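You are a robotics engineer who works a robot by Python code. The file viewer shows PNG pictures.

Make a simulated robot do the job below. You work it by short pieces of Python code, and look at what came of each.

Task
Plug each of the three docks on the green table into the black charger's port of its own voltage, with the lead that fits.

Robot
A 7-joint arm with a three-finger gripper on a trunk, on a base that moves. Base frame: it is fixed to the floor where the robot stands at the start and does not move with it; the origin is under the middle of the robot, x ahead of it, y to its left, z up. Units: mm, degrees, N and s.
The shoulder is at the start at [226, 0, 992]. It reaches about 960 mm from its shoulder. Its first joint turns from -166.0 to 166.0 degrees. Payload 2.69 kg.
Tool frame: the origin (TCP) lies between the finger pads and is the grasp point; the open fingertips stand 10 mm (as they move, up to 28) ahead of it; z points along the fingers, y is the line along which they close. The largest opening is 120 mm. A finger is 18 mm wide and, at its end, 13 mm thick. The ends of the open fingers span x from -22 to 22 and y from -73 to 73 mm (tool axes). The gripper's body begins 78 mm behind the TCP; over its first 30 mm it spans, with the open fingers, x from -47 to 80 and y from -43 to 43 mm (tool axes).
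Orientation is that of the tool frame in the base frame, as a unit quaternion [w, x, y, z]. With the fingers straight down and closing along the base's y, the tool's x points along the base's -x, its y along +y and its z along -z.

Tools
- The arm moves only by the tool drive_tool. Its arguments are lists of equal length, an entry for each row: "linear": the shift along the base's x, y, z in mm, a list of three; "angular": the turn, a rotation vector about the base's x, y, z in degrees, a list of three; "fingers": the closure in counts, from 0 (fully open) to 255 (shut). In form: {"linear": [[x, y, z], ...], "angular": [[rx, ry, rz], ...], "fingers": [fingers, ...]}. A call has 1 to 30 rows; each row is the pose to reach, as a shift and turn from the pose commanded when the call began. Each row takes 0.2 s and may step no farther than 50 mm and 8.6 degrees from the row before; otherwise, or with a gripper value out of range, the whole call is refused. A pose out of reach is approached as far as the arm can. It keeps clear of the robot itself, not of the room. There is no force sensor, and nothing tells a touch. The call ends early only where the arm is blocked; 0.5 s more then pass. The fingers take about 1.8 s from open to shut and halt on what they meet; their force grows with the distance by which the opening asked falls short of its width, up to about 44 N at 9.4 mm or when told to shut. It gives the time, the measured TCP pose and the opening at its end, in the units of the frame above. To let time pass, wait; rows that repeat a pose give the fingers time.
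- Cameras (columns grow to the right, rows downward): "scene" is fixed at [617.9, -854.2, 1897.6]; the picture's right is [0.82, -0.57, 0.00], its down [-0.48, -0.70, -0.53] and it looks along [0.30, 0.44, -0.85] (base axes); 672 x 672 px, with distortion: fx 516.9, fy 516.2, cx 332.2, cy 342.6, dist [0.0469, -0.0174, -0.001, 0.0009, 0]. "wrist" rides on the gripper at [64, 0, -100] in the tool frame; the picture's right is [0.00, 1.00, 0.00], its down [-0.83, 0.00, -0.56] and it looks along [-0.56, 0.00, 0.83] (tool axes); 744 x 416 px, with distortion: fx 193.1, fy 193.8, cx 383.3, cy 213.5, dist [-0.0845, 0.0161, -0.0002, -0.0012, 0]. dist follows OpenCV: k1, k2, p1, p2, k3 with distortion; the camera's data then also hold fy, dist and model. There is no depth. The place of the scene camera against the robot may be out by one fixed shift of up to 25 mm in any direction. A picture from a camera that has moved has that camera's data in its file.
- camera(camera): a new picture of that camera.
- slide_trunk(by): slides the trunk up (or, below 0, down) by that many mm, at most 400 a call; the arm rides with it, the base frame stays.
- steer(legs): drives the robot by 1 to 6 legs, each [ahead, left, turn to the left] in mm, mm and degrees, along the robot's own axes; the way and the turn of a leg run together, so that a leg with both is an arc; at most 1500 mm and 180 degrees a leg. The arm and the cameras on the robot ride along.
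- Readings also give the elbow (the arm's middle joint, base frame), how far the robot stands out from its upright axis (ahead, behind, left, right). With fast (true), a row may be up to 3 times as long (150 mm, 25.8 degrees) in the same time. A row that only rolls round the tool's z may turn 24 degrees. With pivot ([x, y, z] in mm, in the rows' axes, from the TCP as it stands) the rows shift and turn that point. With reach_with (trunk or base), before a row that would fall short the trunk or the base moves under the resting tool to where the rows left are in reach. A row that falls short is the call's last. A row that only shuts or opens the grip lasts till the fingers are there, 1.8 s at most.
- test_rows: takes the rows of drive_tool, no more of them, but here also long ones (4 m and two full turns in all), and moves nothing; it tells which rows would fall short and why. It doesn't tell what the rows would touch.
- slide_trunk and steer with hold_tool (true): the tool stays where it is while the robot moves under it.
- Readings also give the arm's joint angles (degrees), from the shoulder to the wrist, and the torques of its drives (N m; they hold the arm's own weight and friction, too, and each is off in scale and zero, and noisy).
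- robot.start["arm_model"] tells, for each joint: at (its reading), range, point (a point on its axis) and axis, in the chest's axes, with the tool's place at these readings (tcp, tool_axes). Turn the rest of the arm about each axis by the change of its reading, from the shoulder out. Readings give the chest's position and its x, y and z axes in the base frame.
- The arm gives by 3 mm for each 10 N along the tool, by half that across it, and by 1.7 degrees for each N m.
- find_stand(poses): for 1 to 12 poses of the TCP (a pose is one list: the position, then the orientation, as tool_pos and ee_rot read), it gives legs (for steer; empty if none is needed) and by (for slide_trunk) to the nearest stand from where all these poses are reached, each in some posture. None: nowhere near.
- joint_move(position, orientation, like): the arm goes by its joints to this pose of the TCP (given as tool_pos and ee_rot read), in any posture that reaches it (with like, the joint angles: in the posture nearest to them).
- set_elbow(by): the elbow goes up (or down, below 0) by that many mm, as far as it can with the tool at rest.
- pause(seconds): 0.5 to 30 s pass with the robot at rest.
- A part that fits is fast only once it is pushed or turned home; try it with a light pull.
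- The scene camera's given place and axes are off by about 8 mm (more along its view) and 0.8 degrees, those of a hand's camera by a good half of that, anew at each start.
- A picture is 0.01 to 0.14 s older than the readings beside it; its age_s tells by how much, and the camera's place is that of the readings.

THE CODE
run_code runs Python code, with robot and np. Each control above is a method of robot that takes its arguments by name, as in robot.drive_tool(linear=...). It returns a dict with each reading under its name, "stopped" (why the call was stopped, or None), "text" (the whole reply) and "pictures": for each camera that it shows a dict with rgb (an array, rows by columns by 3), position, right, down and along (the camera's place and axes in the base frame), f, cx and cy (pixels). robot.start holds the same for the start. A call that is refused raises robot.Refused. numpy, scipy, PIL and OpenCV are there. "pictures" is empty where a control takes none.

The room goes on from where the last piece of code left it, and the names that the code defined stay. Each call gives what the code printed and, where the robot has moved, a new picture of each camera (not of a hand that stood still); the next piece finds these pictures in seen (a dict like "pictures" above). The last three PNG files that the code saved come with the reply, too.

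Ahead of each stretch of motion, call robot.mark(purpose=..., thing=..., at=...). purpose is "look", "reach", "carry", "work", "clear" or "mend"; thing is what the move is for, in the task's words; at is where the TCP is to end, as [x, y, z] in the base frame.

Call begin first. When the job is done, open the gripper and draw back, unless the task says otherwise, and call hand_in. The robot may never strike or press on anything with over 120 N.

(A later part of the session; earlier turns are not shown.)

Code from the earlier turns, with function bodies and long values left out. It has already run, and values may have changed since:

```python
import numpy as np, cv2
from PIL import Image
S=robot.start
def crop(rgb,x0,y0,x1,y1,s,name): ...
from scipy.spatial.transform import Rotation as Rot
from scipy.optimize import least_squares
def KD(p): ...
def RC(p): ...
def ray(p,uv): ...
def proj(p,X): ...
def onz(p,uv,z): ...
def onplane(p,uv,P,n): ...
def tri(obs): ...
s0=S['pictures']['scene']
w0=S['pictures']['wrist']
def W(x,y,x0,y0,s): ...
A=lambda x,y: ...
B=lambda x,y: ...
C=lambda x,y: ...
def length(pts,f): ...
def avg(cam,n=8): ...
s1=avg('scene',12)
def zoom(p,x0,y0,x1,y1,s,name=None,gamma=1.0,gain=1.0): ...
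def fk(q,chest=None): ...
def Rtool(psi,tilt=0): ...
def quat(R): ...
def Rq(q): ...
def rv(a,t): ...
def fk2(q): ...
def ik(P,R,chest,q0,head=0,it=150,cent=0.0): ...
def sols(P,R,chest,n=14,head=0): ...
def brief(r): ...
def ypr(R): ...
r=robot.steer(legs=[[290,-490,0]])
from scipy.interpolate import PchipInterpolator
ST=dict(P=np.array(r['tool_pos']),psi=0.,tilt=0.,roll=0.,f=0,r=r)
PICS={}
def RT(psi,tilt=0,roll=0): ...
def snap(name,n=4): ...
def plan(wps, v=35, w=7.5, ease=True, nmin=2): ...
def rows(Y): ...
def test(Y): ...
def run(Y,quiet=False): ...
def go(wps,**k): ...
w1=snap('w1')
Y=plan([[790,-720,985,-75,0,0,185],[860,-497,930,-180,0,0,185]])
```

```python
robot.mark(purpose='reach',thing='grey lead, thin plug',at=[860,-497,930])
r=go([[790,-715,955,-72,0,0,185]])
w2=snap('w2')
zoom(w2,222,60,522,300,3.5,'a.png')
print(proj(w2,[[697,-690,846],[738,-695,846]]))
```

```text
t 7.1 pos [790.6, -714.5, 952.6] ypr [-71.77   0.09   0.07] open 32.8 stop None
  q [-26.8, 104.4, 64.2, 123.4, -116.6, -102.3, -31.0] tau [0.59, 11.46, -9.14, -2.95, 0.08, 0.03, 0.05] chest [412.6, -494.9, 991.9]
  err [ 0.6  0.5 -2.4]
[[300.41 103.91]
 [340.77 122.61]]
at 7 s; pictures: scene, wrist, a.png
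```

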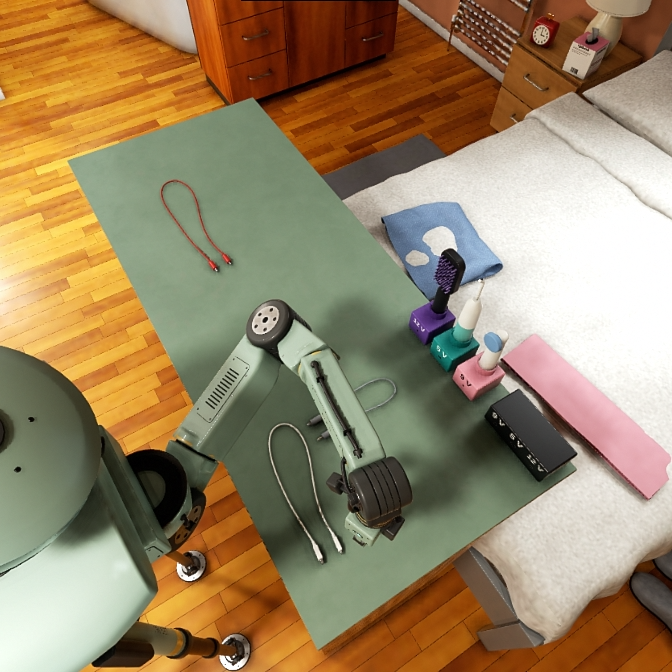

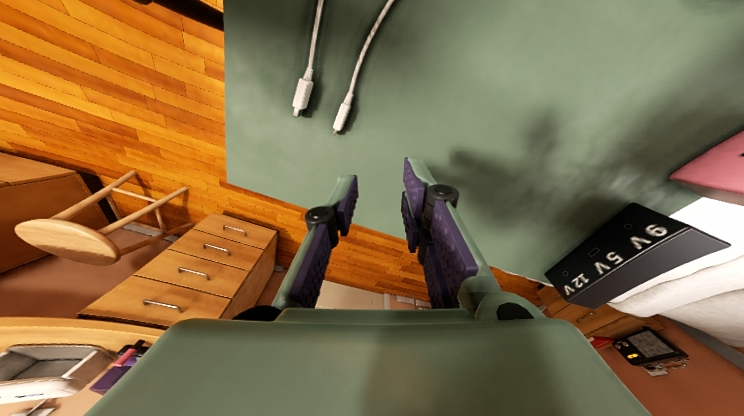

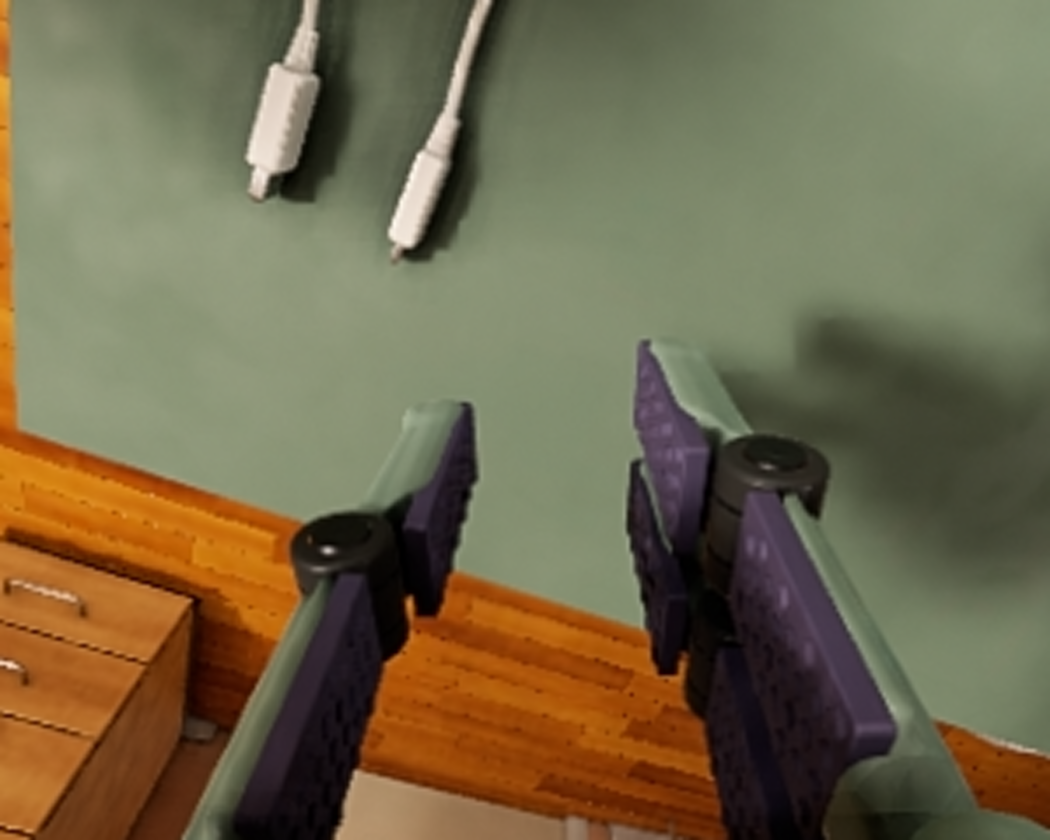

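```python
zoom(w2,280,55,365,145,11,'a.png',1.2)
zoom(w2,540,195,690,315,7,'b.png',0.5,1.1)
```

```text
at 7 s; pictures: a.png, b.png
```

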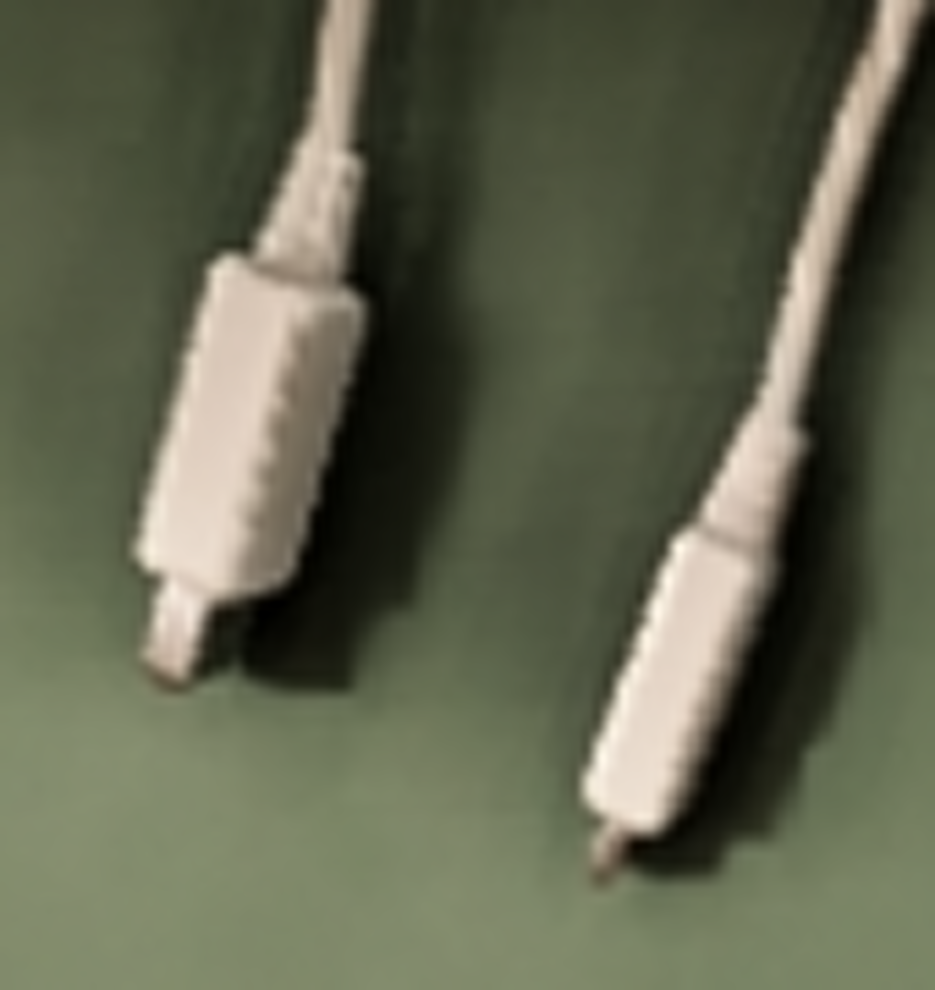

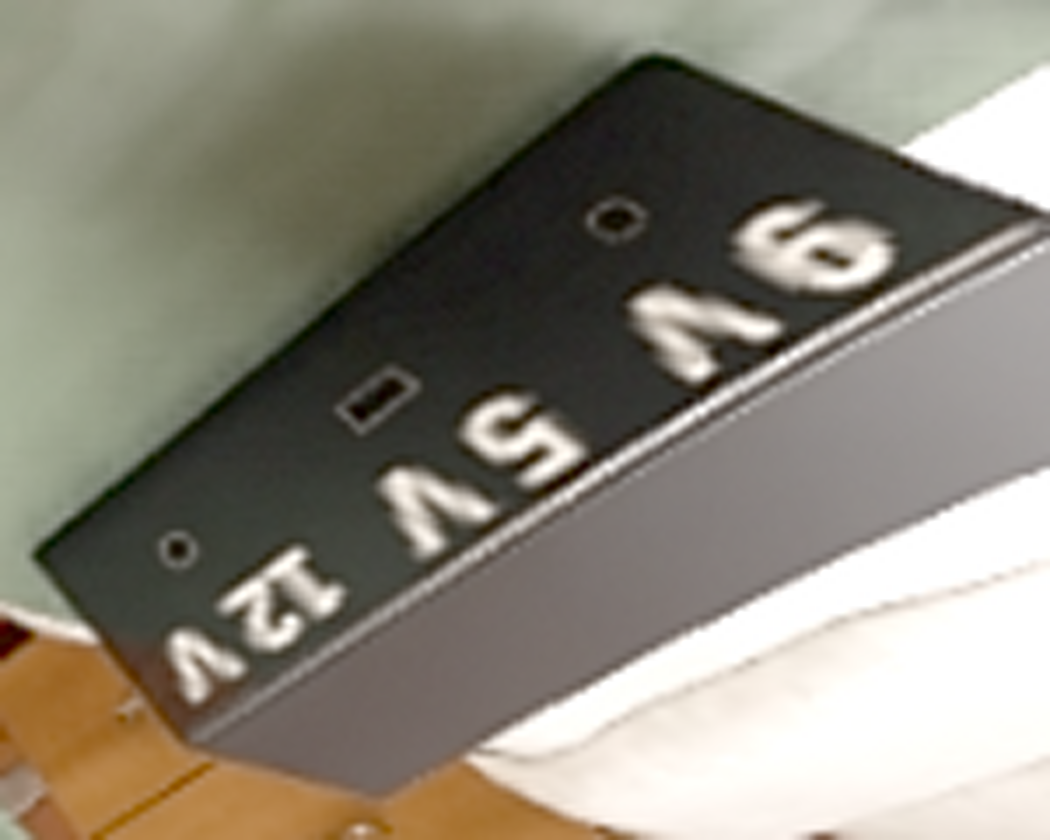

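```python
r=go([[850,-580,940,-135,0,0,185],[858,-497,915,-182,0,0,185]])
w3=snap('w3')
zoom(w3,292,60,472,260,5,'a.png')
print(proj(w3,[[821.5,-498,844],[836,-496.6,844],[864,-498.5,844]]))
```

```text
t 10.7 pos [857.4, -497.3, 914.7] ypr [177.94  -0.     0.23] open 32.8 stop None
  q [-66.5, 102.1, 68.4, 128.2, -113.1, -98.6, 116.2] tau [0.06, 11.39, -9.04, -2.73, -0.06, -0.03, -0.02] chest [413.2, -495.3, 992.3]
  err [-0.6 -0.3 -0.3]
[[385.18 201.84]
 [383.37 188.96]
 [384.56 160.73]]
at 11 s; pictures: scene, wrist, a.png
```

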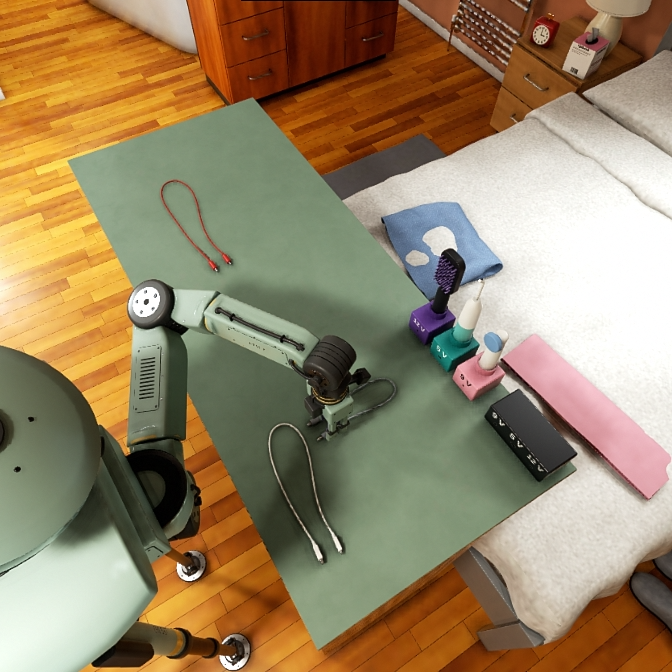

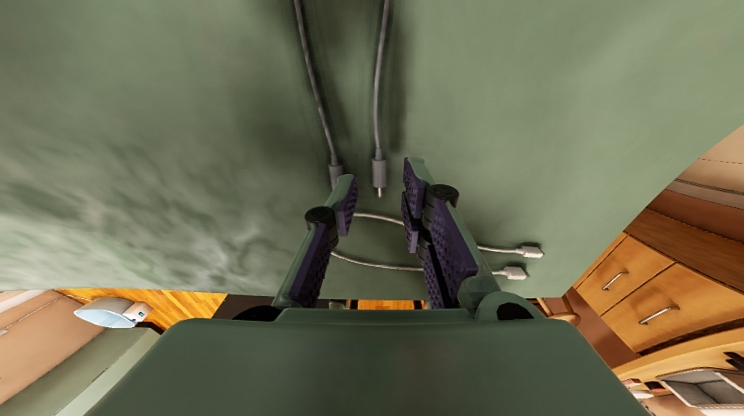

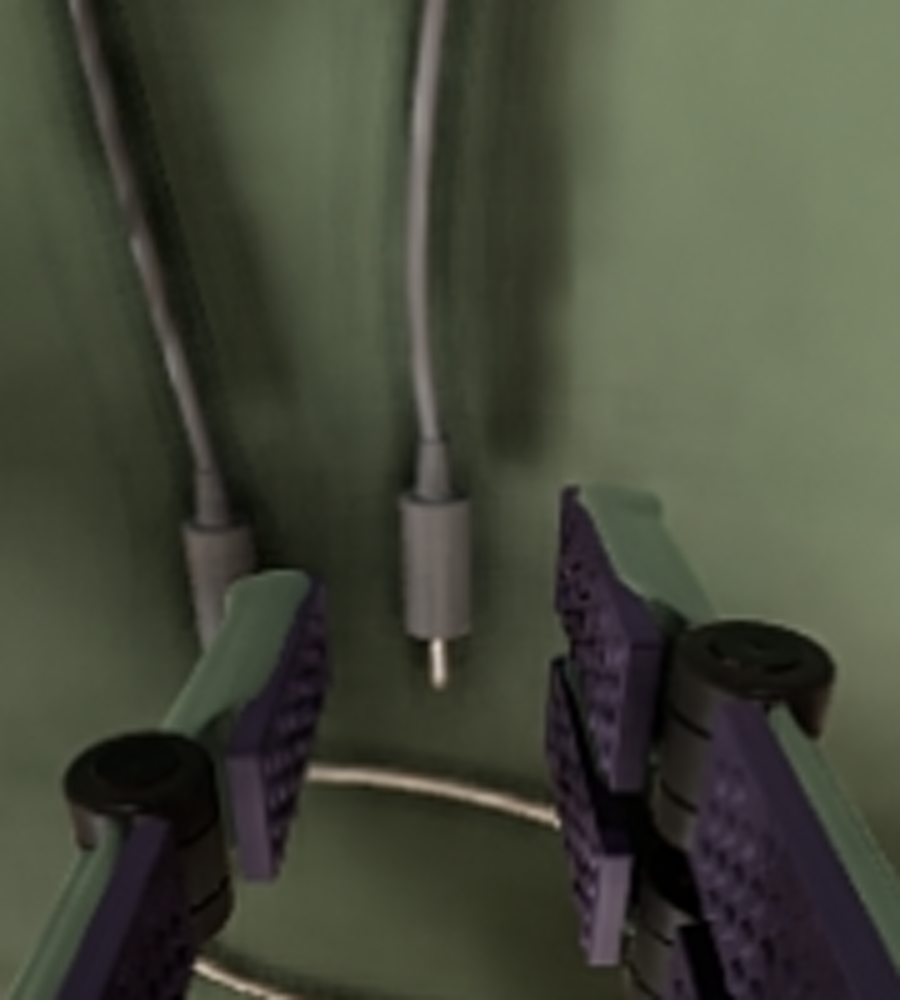

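```python
from scipy.ndimage import map_coordinates, gaussian_filter1d, gaussian_filter
from PIL import ImageDraw
w0=dict(w0);w0['tp']=np.array(S['tool_pos']);w0['tR']=Rq(S['ee_rot']);w0['open']=119.9;PICS['w0']=w0
for n in ['w0','w1','w2','w3']:
    p=PICS[n];print(n,p['tR'].T@(p['position']-p['tp']),(p['tR'].T@RC(p)).round(4).ravel()*100)
def gz(p,x0,y0,x1,y1,s,name,gamma=1.0,gain=1.0,pts=None,step=10,lines=None):
    im=zoom(p,x0,y0,x1,y1,s,None,gamma,gain);d=ImageDraw.Draw(im)
    for x in range((x0+step-1)//step*step,x1,step):
        X=(x-x0+.5)*s;d.line([X,0,X,8],fill=(255,255,0));d.text((X+2,8),str(x),fill=(255,255,0))
    for y in range((y0+step-1)//step*step,y1,step):
        Y=(y-y0+.5)*s;d.line([0,Y,8,Y],fill=(255,255,0));d.text((10,Y-5),str(y),fill=(255,255,0))
    if pts is not None:
        for u,v in pts:
            X=(u-x0+.5)*s;Y=(v-y0+.5)*s;d.ellipse([X-2,Y-2,X+2,Y+2],fill=(0,255,255))
    for L in (lines or []):
        d.line([((u-x0+.5)*s,(v-y0+.5)*s) for u,v in L],fill=(255,0,255))
    if name: im.save(name)
    return im
def lin(p): return (np.asarray(p['rgb'],float)/255)**2.2
def edge_pts(p,X,chan,half=5,sign=0,minstr=0):
    U=proj(p,X);T=np.gradient(U,axis=0);T/=np.linalg.norm(T,axis=1)[:,None];N=np.c_[-T[:,1],T[:,0]]
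    s=np.arange(-half,half+.01,.1);out=[]
    for u,n,t in zip(U,N,T):
        if not(half+2<u[0]<chan.shape[1]-half-2 and half+2<u[1]<chan.shape[0]-half-2):continue
        pr=np.mean([map_coordinates(chan,[u[1]+s*n[1]+k*t[1],u[0]+s*n[0]+k*t[0]],order=1) for k in(-1,0,1)],0)
        g=gaussian_filter1d(pr,7,order=1,mode='nearest')*10;g=np.abs(g) if sign==0 else g*sign
        i=np.argmax(g)
        if 3<i<len(s)-4 and g[i]>minstr: out.append(u+s[i]*n)
    return np.array(out).reshape(-1,2)
c1=np.array([612,-818,838.]);c2=np.array([1232,-854,838.]);c4=np.array([698,682,838.]);c3=np.array([1320,642,838.])
def seg(a,b,t0,t1,n): return a+np.outer(np.linspace(t0,t1,n),b-a)
ims=[]
for n in ['w0','w1','w2','w3']:
    p=PICS[n];L=[]
    for a,b in[(c1,c4),(c1,c2),(c2,c3)]:
        X=seg(a,b,0,1,60);X=X[((X-p['position'])@p['along'])/np.linalg.norm(X-p['position'],axis=1)>0.38]
        if len(X)>1:L.append(proj(p,X))
    ims.append(gz(p,0,0,744,416,1,None,step=50,lines=L))
M=Image.new('RGB',(1488,832))
for i,im in enumerate(ims):M.paste(im,(744*(i%2),416*(i//2)))
M.save('a.png')
```

```text
w0 [ 66.9  -0.6 -98.7] [  0.58 -83.12 -55.61 100.     0.45   0.38  -0.06 -55.61  83.12]
w1 [  65.3   -0.7 -100.4] [  0.83 -83.05 -55.69 100.     0.59   0.63  -0.2  -55.71  83.05]
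w2 [  65.1    -1.76 -100.01] [  0.6  -83.1  -55.62 100.     0.53   0.3    0.06 -55.61  83.1 ]
w3 [ 63.1   -0.98 -98.3 ] [  0.64 -83.1  -55.61  99.99   0.48   0.43  -0.09 -55.62  83.1 ]
at 11 s; pictures: a.png
```

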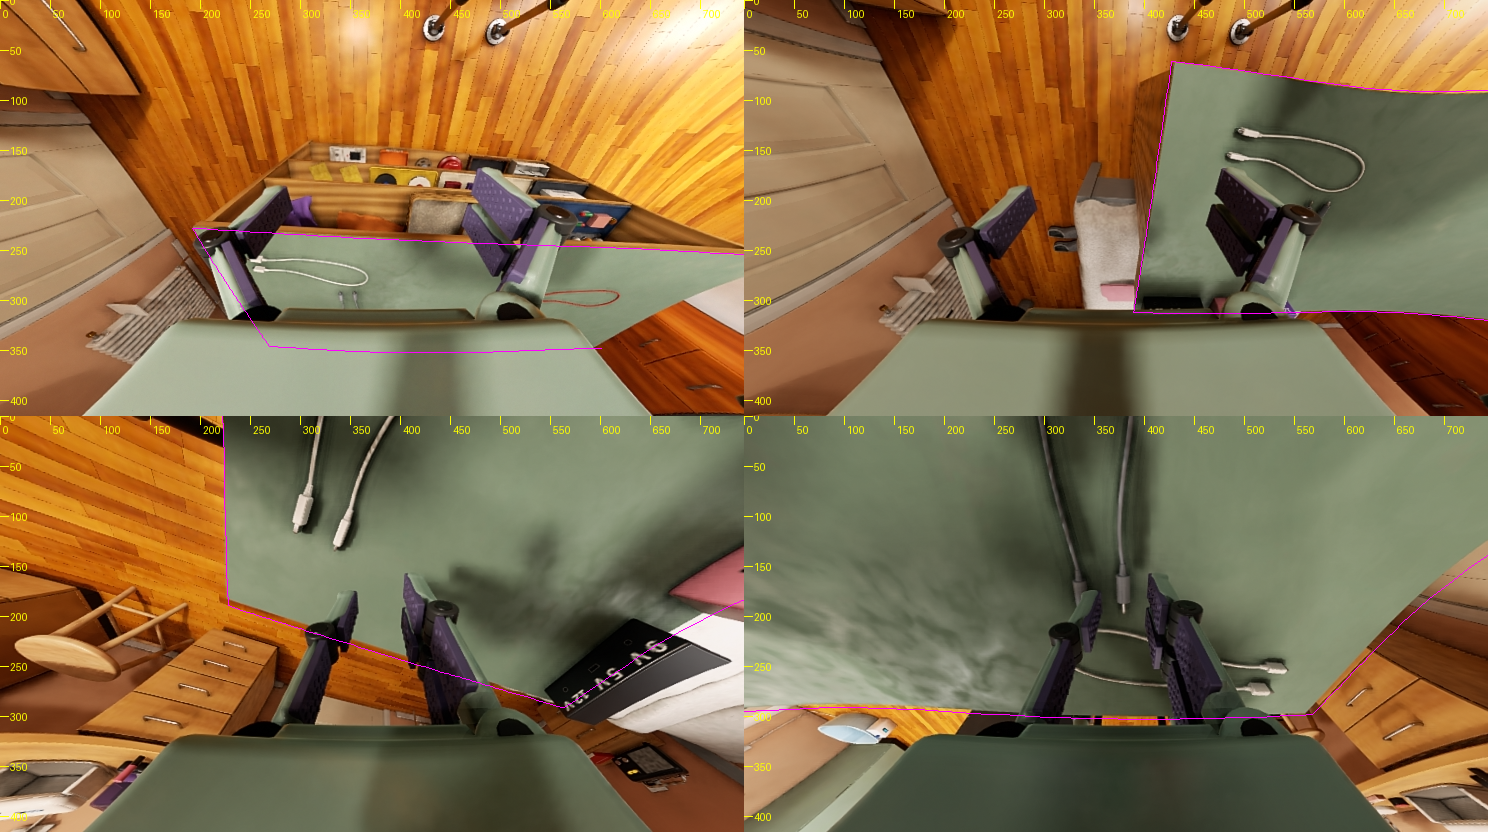

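```python
def corr(p,x):
    # x: rotvec(deg, cam axes) , shift (tool axes)
    q=dict(p);R=RC(p)@Rot.from_rotvec(x[:3],degrees=True).as_matrix()
    q['right'],q['down'],q['along']=R.T;q['position']=np.array(p['position'])+p['tR']@np.array(x[3:6]);return q
def rays(p,U):
    K,D=KD(p);n=cv2.undistortPointsIter(np.array(U,float).reshape(-1,1,2),K,D,None,None,(3,100,1e-10))[:,0]
    d=np.c_[n,np.ones(len(n))]@RC(p).T;return d/np.linalg.norm(d,axis=1)[:,None]
def green(p): a=np.asarray(p['rgb'],float);return a[...,1]-a[...,0]
def sel(U,f): return U[f(U)]
E=[]
def addE(n,e,a,b,t0,t1,f,N=150):
    p=PICS[n];X=seg(a,b,t0,t1,N);X=X[((X-p['position'])@p['along'])/np.linalg.norm(X-p['position'],axis=1)>0.42]
    U=edge_pts(p,X,green(p),half=8,minstr=4);U=U[f(U)];E.append((n,e,U));print(n,e,len(U))
addE('w0',0,c1,c4,0,.9,lambda U:((U[:,0]>285)&(U[:,0]<460))|((U[:,0]>575)&(U[:,0]<700)))
addE('w1',0,c1,c4,0.01,.5,lambda U:(U[:,0]>435)&(U[:,0]<700))
addE('w1',1,c1,c2,0.02,.9,lambda U:(U[:,1]<185)&(U[:,1]>68),80)
addE('w2',0,c1,c4,0.005,.2,lambda U:(U[:,1]>40)&(U[:,1]<175),80)
addE('w2',1,c1,c2,0.01,.9,lambda U:((U[:,0]>235)&(U[:,0]<298))|((U[:,0]>355)&(U[:,0]<400)))
addE('w3',0,c1,c4,0.01,.7,lambda U:((U[:,0]>100)&(U[:,0]<220))|((U[:,0]>362)&(U[:,0]<410)))
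addE('w3',1,c1,c2,0.01,.6,lambda U:(U[:,0]>580)&(U[:,0]<700),80)
def eres(x,split=False):
    zt,cx,cy,a=x[5:9];out=[]
    for n,e,U in E:
        p=corr(PICS[n],np.r_[x[:5],0]);d=np.array([[np.sin(a),np.cos(a),0],[np.cos(a),-np.sin(a),0]])[e]
        nn=np.cross(np.array([cx,cy,zt])-p['position'],d);nn/=np.linalg.norm(nn)
        out.append(rays(p,U)@nn*193)
    return out if split else np.r_[np.concatenate(out),x[:3]/0.4*.5,x[3:5]/3*.5]
f=least_squares(eres,[0,0,0,0,0,838,612,-818,0.057],loss='soft_l1',f_scale=.3,x_scale=[1]*8+[.01])
print(f.x,np.degrees(f.x[8]))
for (n,e,U),rr in zip(E,eres(f.x,True)):print(n,e,np.median(rr).round(2),rr.std().round(2))
```

```text
w0 0 82
w1 0 82
w1 1 26
w2 0 37
w2 1 41
w3 0 41
w3 1 34
[  -0.2     0.23   -0.27   -1.16    2.45  836.15  614.23 -811.53    0.06] 3.21796688709717
w0 0 -0.03 0.11
w1 0 -0.0 0.05
w1 1 0.02 0.06
w2 0 -0.0 0.19
w2 1 -0.02 0.05
w3 0 0.15 3.57
w3 1 -0.04 0.23
at 11 s; pictures: none, as the robot has not moved
```

```python
X0=np.r_[f.x[:5],0]
gz(w3,330,145,430,265,9,'a.png',0.6,1.2,step=5)
gz(w1,455,160,545,285,8,'b.png',0.6,1.1,step=5)
gz(w1,225,175,305,270,10,'c.png',0.6,1.1,step=5)
```

```text
at 11 s; pictures: a.png, b.png, c.png
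```

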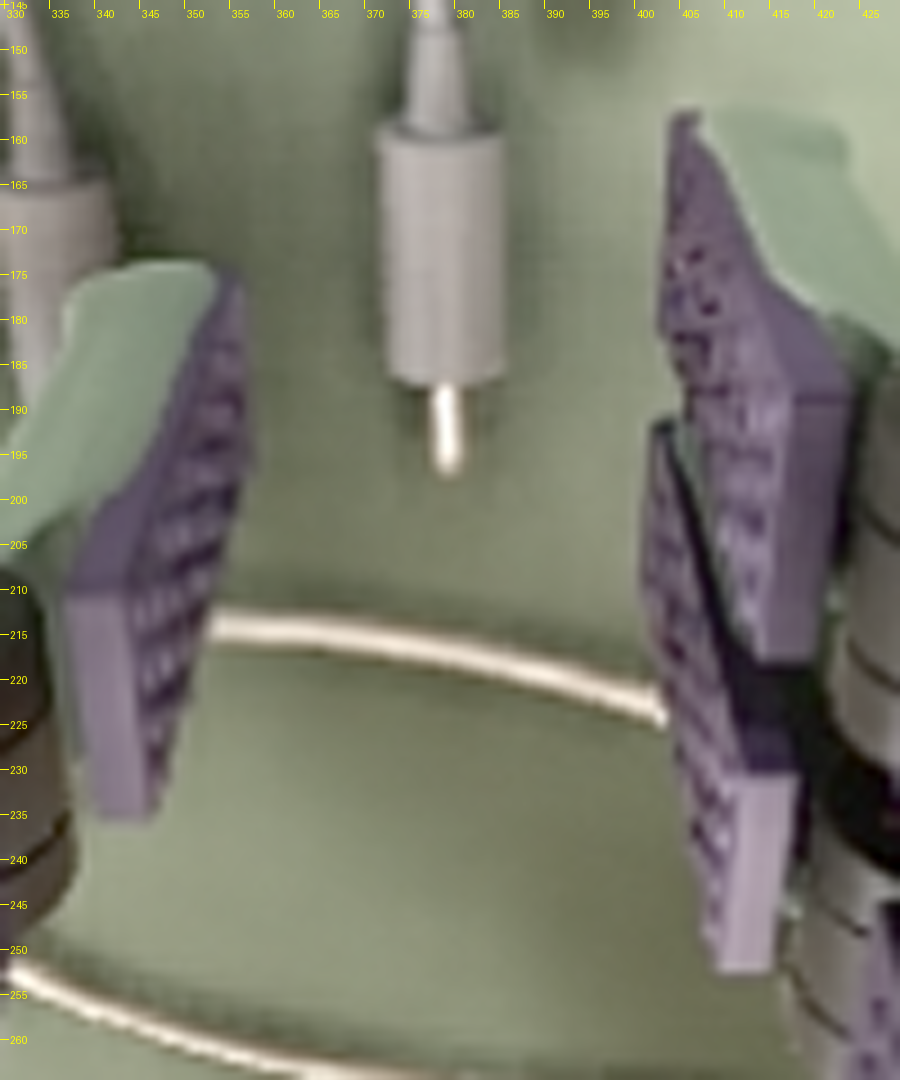

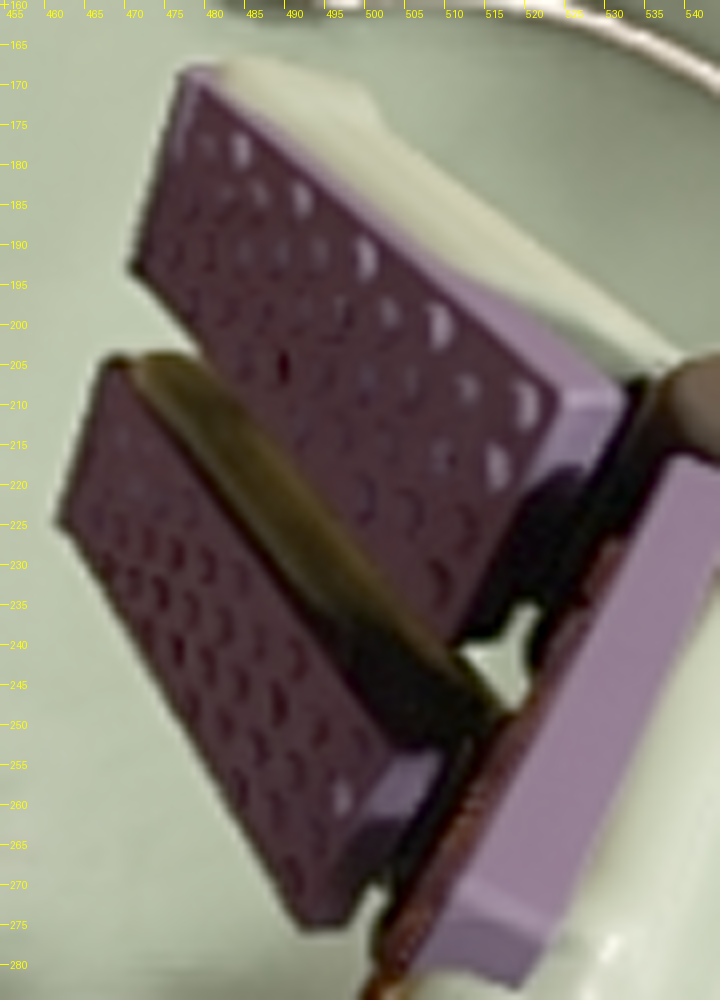

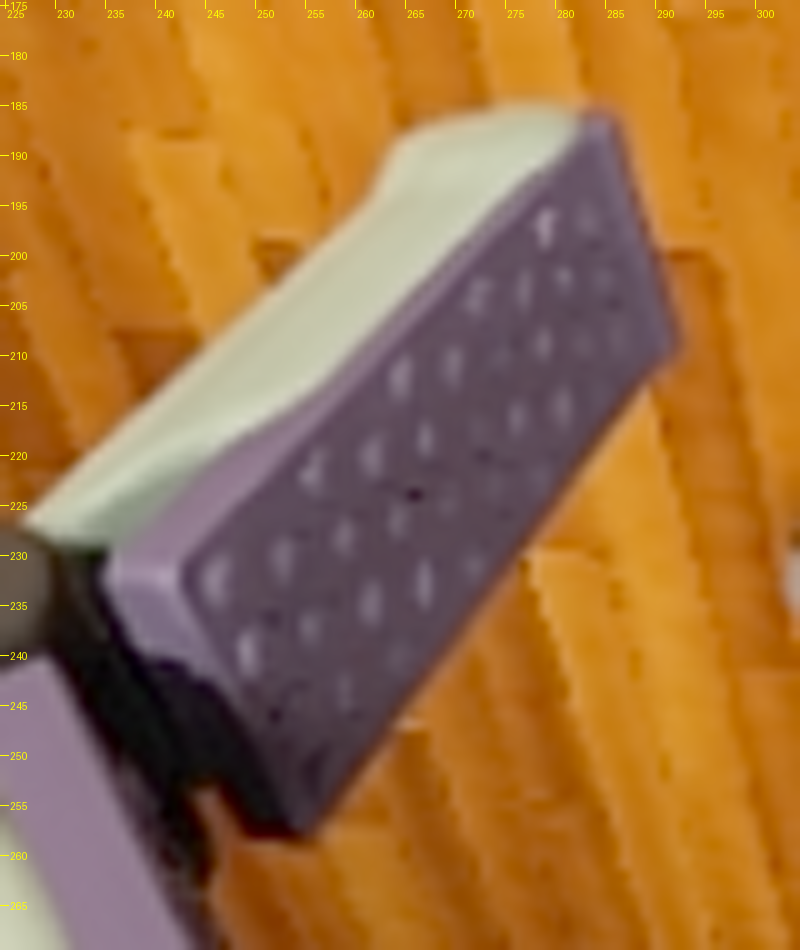

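```python
Rm=Rot.from_matrix([PICS[n]['tR'].T@RC(PICS[n]) for n in ['w0','w1','w2','w3']]).mean().as_matrix()
tm=np.mean([PICS[n]['tR'].T@(PICS[n]['position']-PICS[n]['tp']) for n in ['w0','w1','w2','w3']],0);print(tm)
def toolcam(x):
    q=dict(w3);R=Rm@Rot.from_rotvec(x[:3],degrees=True).as_matrix();q['right'],q['down'],q['along']=R.T;q['position']=tm+x[3:6];return q
OB=[(119.9,22,1,0,476.8,168),(119.9,4,1,0,470.3,193),(119.9,22,1,1,524.5,209),(119.9,4,1,1,510.5,240),(119.9,-4,1,0,467,204.3),(119.9,-22,1,0,461.3,224.5),(119.9,-4,1,1,503.5,254),(119.9,-22,1,1,492,276),(119.9,9,-1,0,286,185.5),(119.9,-9,-1,0,292.8,209),(119.9,9,-1,1,242.5,232),(119.9,-9,-1,1,255.5,258.5),
(32.8,22,1,0,404,157),(32.8,4,1,0,402.7,181),(32.8,22,1,1,417.3,188.7),(32.8,4,1,1,413.5,218),(32.8,-4,1,0,401.7,191.5),(32.8,-22,1,0,400.7,211),(32.8,-4,1,1,412,230.3),(32.8,-22,1,1,409,252.5),(32.8,9,-1,0,356.3,174.5),(32.8,-9,-1,0,357.7,196),(32.8,9,-1,1,343.5,210),(32.8,-9,-1,1,346.5,236)]
def fres(x):
    c=toolcam(x);X=[[a,s*o/2,(10 if o>100 else x[6])-b*x[7]] for o,a,s,b,u,v in OB]
    return np.r_[(proj(c,X)-np.array([o[4:] for o in OB])).ravel(),(x[:3]-X0[:3])/0.2*.4]
g=least_squares(fres,[0,0,0,0,0,0,27,38]);print(g.x,tm+g.x[3:6]);print(g.fun.round(1))
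```

```text
[ 65.1   -1.01 -99.35]
[ 0.21  0.89 -0.08 -4.09  0.86 -1.39 27.49 47.01] [  61.01   -0.15 -100.74]
[ 1.3 -1.1  0.4  0.1  1.  -1.3 -1.1  0.9  0.7 -0.7  0.2  0.3 -0.4 -0.7 -1.2  1.4 -0.6 -1.  -0.7 -0.4 -0.2 -0.9  1.2  1.6  0.5 -0.8 -0.  -0.  -2.1 -1.8 -2.
  0.7  0.2 -0.6 -0.3  0.3 -2.   0.5 -1.9  2.1  0.3 -0.6  0.3  0.5  3.4  0.   3.3  1.7  0.8  1.3  0.4]
at 11 s; pictures: none, as the robot has not moved
```

```python
def fres(x):
    c=toolcam(x);X=[]
    for o,a,s,b,u,v in OB:
        cen={22:13,4:13,-4:-13,-22:-13,9:0,-9:0}[a];xx=cen*x[11]+np.sign(a-cen)*x[8]
        X.append([xx,s*(o/2+x[12]+b*(x[9] if o>100 else x[10])),(10 if o>100 else x[6])-b*x[7]])
    return np.r_[(proj(c,X)-np.array([o[4:] for o in OB])).ravel(),(x[:3]-X0[:3])/0.15*.4,x[12]/.5*.4]
g=least_squares(fres,[0,0,0,0,0,0,27,38,9,0,0,1,0]);print(g.x,tm+g.x[3:6]);print(g.fun.round(1))
print('edges cam',tm+X0[3:6])
for name,cc in [('edge',corr(w3,X0))]:
    Z=lambda x,y:W(x,y,330,145,9)
    for n,uv,z in [('tip',Z(448,474),6),('front L',Z(387,377),6),('front R',Z(505,377),6),('rear L',Z(379,132),6),('rear R',Z(503,130),6)]:
        X=onz(cc,uv,836.2+z);print(n,X,w3['tR'].T@(X-w3['tp']))
```

```text
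[-0.18  0.32 -0.04 -2.29  2.28 -2.13 28.04 46.5   8.63  1.52  1.62  1.    0.25] [  62.81    1.27 -101.48]
[ 0.4  0.3 -0.   0.1  0.5  0.2 -0.6  0.2  0.1  0.  -0.  -0.1 -0.3 -0.5 -0.4 -0.   0.4  0.4  0.  -0.5 -0.7 -0.2  0.1  0.1  0.3  0.4 -0.  -0.3 -0.3 -0.6  0.1
 -0.4  0.2 -0.1 -0.1 -0.4  0.   0.2  0.3  0.3  0.2  0.3  0.3  0.1 -0.1  0.4  0.1  0.1  0.1  0.2  0.6  0.2]
edges cam [ 63.94   1.44 -99.35]
tip [ 823.95 -495.31  842.2 ] [-33.5   -1.07  72.49]
front L [ 836.11 -489.12  842.2 ] [-21.58  -7.7   72.47]
front R [ 835.77 -501.91  842.2 ] [-21.45   5.1   72.52]
rear L [ 863.2  -489.76  842.2 ] [ 5.52 -8.04 72.47]
rear R [ 863.09 -502.19  842.2 ] [ 5.85  4.39 72.52]
at 11 s; pictures: none, as the robot has not moved
```

```python
XC=np.array([-0.19,0.28,-0.15,-1.8,2.35,-2.1])
TC=toolcam(XC)
ZT=838.3
def cal(p): return corr(p,XC)
robot.mark(purpose='reach',thing='grey lead, thin plug',at=[858.5,-495.6,867.7])
r=go([[858.5,-495.6,867.7,-181,0,0,185]],v=18)
w4=snap('w4')
gz(w4,330,125,430,245,9,'a.png',0.6,1.2,step=5)
def rel(p):
    R=ST['R'];return R.T@(p['position']-ST['P']),R.T@(p['tp']-ST['P'])
print(rel(w4))
```

```text
t 11.6 pos [858.6, -495.9, 869.2] ypr [178.85  -0.11  -0.  ] open 32.8 stop None
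  q [-66.9, 99.3, 74.3, 131.1, -107.4, -95.4, 114.9] tau [0.07, 11.09, -7.03, -0.66, 0.01, 0.18, -0.1] chest [414.3, -494.9, 989.1]
  err [ 0.1 -0.3  1.5]
(array([  62.04,    1.62, -100.6 ]), array([ 0.11,  0.3 , -1.5 ]))
at 12 s; pictures: scene, wrist, a.png
```

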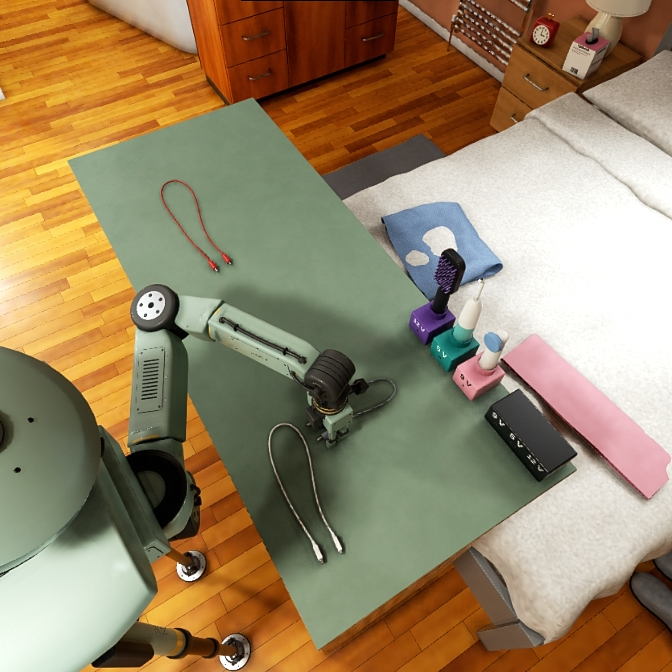

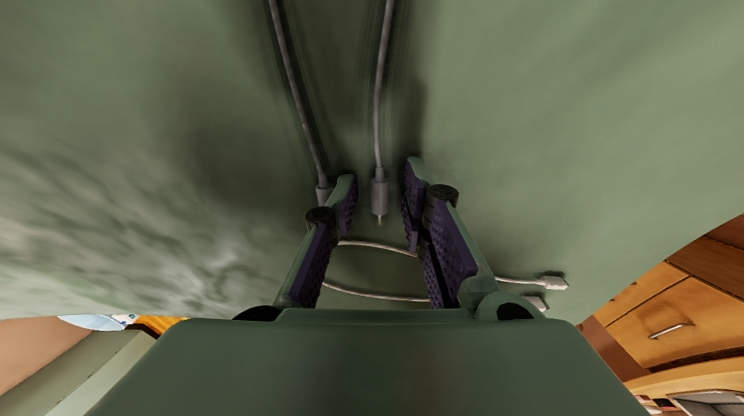

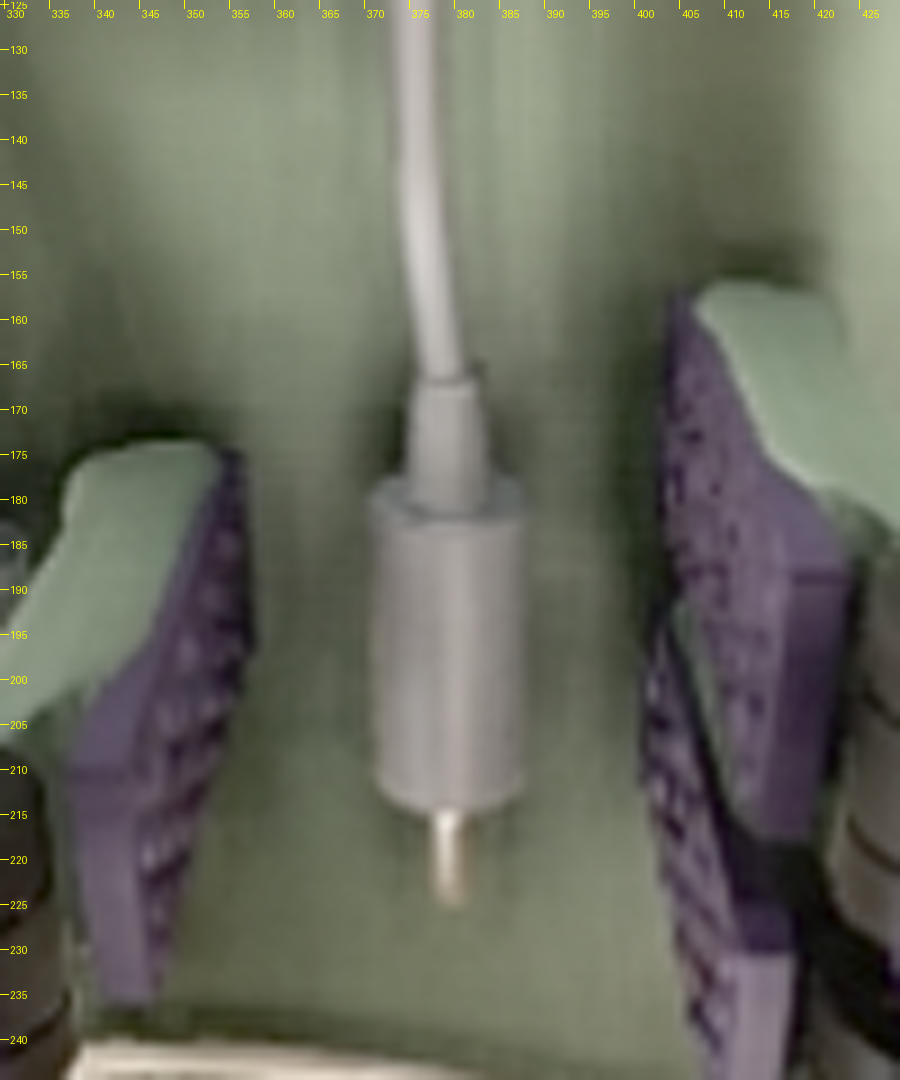

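```python
for n,uv3,uv4 in [('rear top',(378.4,160.0),(379.2,182.3)),('front top',(378.8,187.3),(379.3,214.7)),('tip',(379.3,197.0),(379.5,225.0)),('relief end',(377.8,148.3),(378.8,167))]:
    X,e=tri([(cal(w3),uv3),(cal(w4),uv4)]);c=cal(w4);Xc=(X-c['position'])@RC(c);print(n,X,e,'tool',RC(TC)@Xc+TC['position'])
for zc in (22,23,24,25,26):
    print(zc,[onz(TC,uv,zc-dz).round(1) for uv,dz in[((379.2,182.3),6.2),((379.3,214.7),6.2),((379.5,225.0),1.5),((370.6,180),0),((387.8,180),0)]])
print(cal(w4)['position'],cal(w3)['position'])
```

```text
rear top [ 865.51 -497.09  855.61] [array([ 1. , -0.1]), array([-1.3,  0.1])] tool [10.12 -1.16 13.34]
front top [ 839.65 -496.54  854.85] [array([ 1. , -0.1]), array([-1.3,  0. ])] tool [-15.75  -1.2   14.1 ]
tip [ 827.34 -496.46  850.96] [array([ 0.9, -0.1]), array([-1.1,  0. ])] tool [-28.06  -1.03  18.  ]
relief end [ 874.06 -496.89  850.86] [array([ 1.1, -0.1]), array([-1.4,  0.1])] tool [18.66 -1.53 18.1 ]
22 [array([ 9. , -0.4, 15.8]), array([-16.9,  -0.3,  15.8]), array([-29.9,  -0.2,  20.5]), array([ 7.8, -6.4, 22. ]), array([ 7.9,  5.5, 22. ])]
23 [array([ 8.6, -0.4, 16.8]), array([-17.5,  -0.3,  16.8]), array([-30.7,  -0.2,  21.5]), array([ 7.4, -6.5, 23. ]), array([ 7.5,  5.5, 23. ])]
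24 [array([ 8.1, -0.4, 17.8]), array([-18.2,  -0.3,  17.8]), array([-31.5,  -0.2,  22.5]), array([ 6.9, -6.5, 24. ]), array([ 7.1,  5.6, 24. ])]
25 [array([ 7.6, -0.4, 18.8]), array([-18.9,  -0.3,  18.8]), array([-32.2,  -0.2,  23.5]), array([ 6.5, -6.6, 25. ]), array([ 6.6,  5.6, 25. ])]
26 [array([ 7.2, -0.4, 19.8]), array([-19.6,  -0.3,  19.8]), array([-33. ,  -0.2,  24.5]), array([ 6. , -6.6, 26. ]), array([ 6.2,  5.6, 26. ])]
[ 918.65 -500.61  970.4 ] [ 918.62 -500.48 1015.11]
at 12 s; pictures: none, as the robot has not moved
```

```python
P=ST['P'].copy();Q=P+[4.2,0.2,-0.4]
robot.mark(purpose='reach',thing='grey lead, thin plug',at=Q.tolist())
r=run([[*(P+Q)/2,-181,0,0,192],[*Q,-181,0,0,200],[*Q,-181,0,0,210],[*Q,-181,0,0,240]])
w5=snap('w5')
gz(w5,330,125,430,245,9,'a.png',0.6,1.2,step=5);print(rel(w5))
```

```text
t 13.1 pos [862.4, -495.4, 867.4] ypr [178.85  -0.     0.  ] open 12.0 stop None
  q [-66.5, 99.2, 74.6, 130.3, -107.0, -95.5, 115.2] tau [0.17, 10.65, -7.36, -1.25, 0.24, 0.08, 0.02] chest [414.6, -494.9, 988.8]
  err [-0.3  0.   0.1]
(array([ 62.8,  -0.3, -99.3]), array([-0.3 ,  0.01, -0.1 ]))
at 13 s; pictures: scene, wrist, a.png
```

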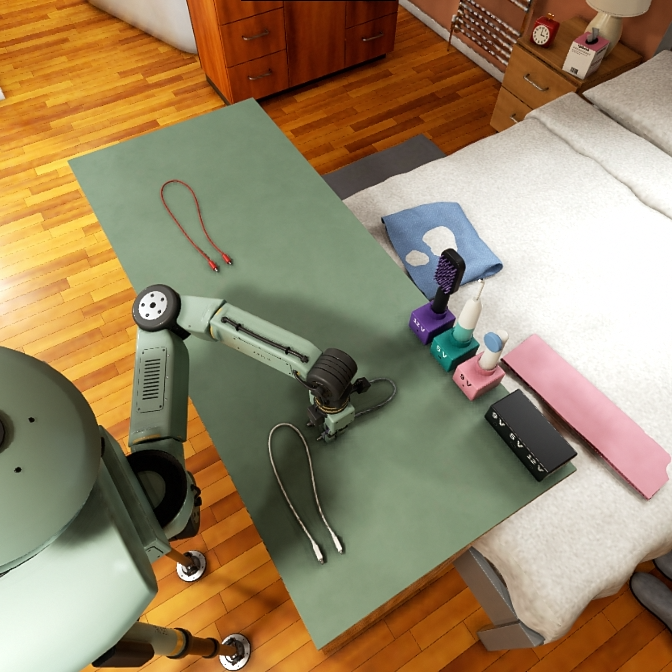

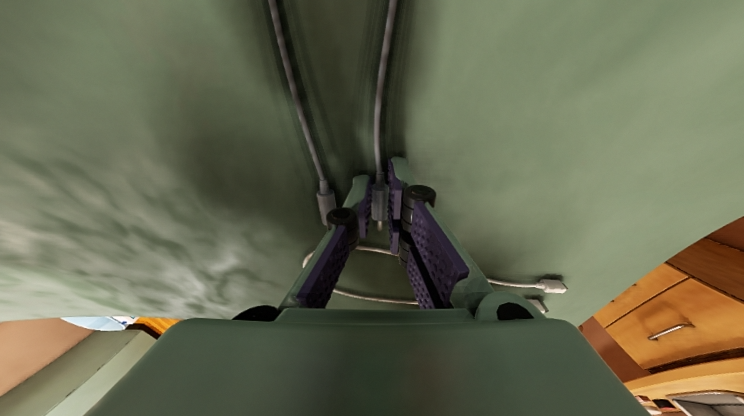

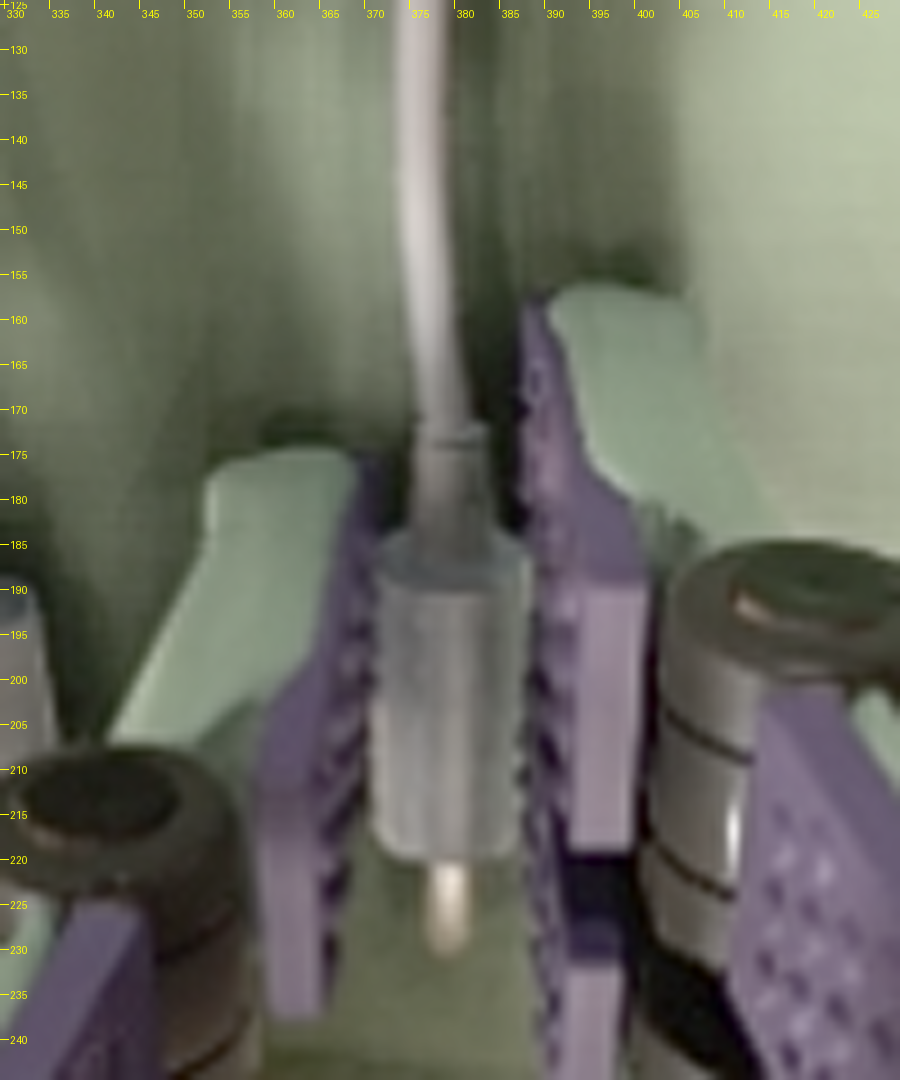

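```python
for n,uv,z in [('pink collar c',A(390,548),898),('teal collar',A(292,430),898),('pur collar',A(200,312),898)]: print(n,onz(s0,uv,z))
for n,uv,y in [('blue head c',A(408,447),-581),('pink top',A(452,415),-581),('teal neck',A(348,280),-493),('teal tip',A(364,205),-493),('brush bristle low',A(200,235),-410),('bristle hi',A(200,125),-410),('brush top',A(250,85),-410)]: print(n,onplane(s0,uv,np.array([0,y,0.]),np.array([0,1.,0])))
s2=avg('scene',6)
gz(s1,420,240,520,400,6,'a.png',step=10)
gz(s2,280,320,400,460,7,'b.png',0.7,step=10)
```

```text
pink collar c [1215.62 -585.86  898.  ]
teal collar [1223.54 -497.66  898.  ]
pur collar [1234.82 -404.67  898.  ]
blue head c [1190.55 -581.   1019.35]
pink top [1218.53 -581.   1024.25]
teal neck [1227.5  -493.   1032.94]
teal tip [1215.45 -493.   1103.03]
brush bristle low [1207.12 -410.    997.78]
bristle hi [1182.24 -410.   1104.76]
brush top [1212.3  -410.   1115.04]
at 13 s; pictures: a.png, b.png
```

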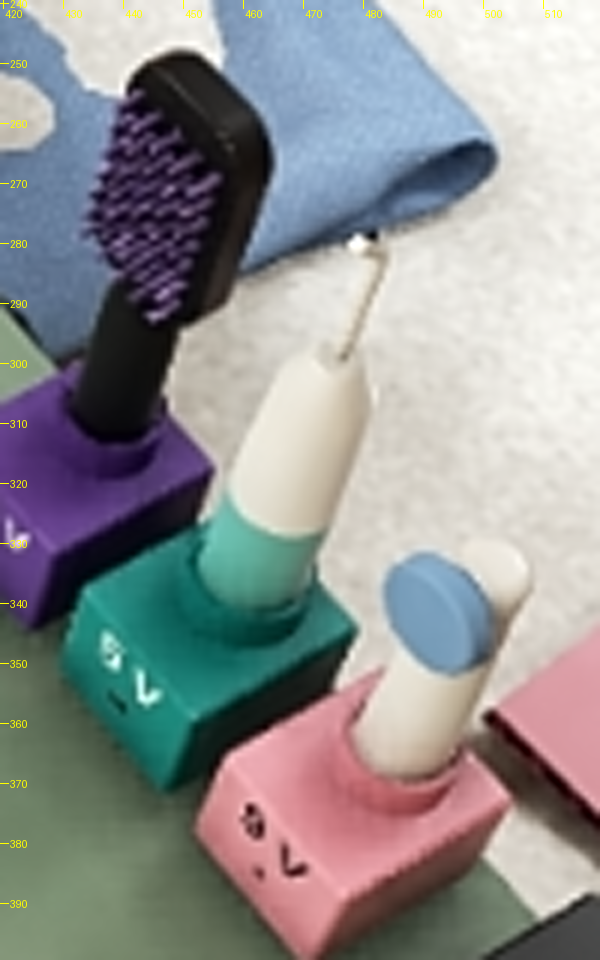

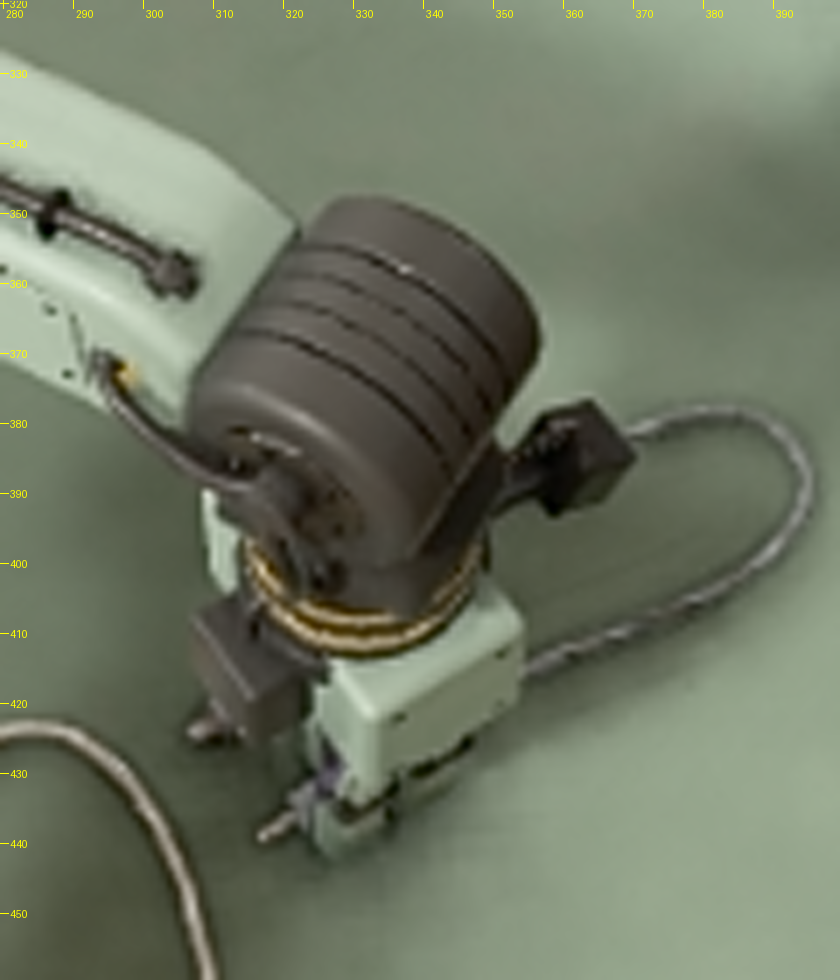

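```python
R=ST['R'];P=ST['P']
tipw=P+R@np.array([-35,0,23]);print(proj(s2,tipw))
off=np.array([316.5,439.3])-proj(s2,tipw)[0];print(off)
for n,uv in [('box top mid',(311,413.5)),('box bottom mid',(311,421)),('cam',(368,384))]:
    X=onplane(s2,np.array(uv)-off,P,R[:,1]);print(n,R.T@(X-P))
def box(x0,x1,y0,y1,z):return np.array([[x0,y0,z],[x1,y0,z],[x1,y1,z],[x0,y1,z],[x0,y0,z]])
def circ(r,z):t=np.linspace(0,2*np.pi,40);return np.c_[r*np.cos(t),r*np.sin(t),0*t+z]
L=[proj(s2,P+X@R.T)+off for X in[box(-47,-27,-13,13,-100),box(-47,-27,-13,13,-130),circ(32,-150),box(-27,27,-43,43,-130)]]
gz(s2,290,370,370,450,12,'b.png',0.7,step=10,lines=L)
```

```text
[[318.17 437.26]]
[-1.67  2.04]
box top mid [ -43.6     0.   -121.17]
box bottom mid [-44.88  -0.   -87.2 ]
cam [ 92.    -0.   -99.65]
at 13 s; pictures: b.png
```

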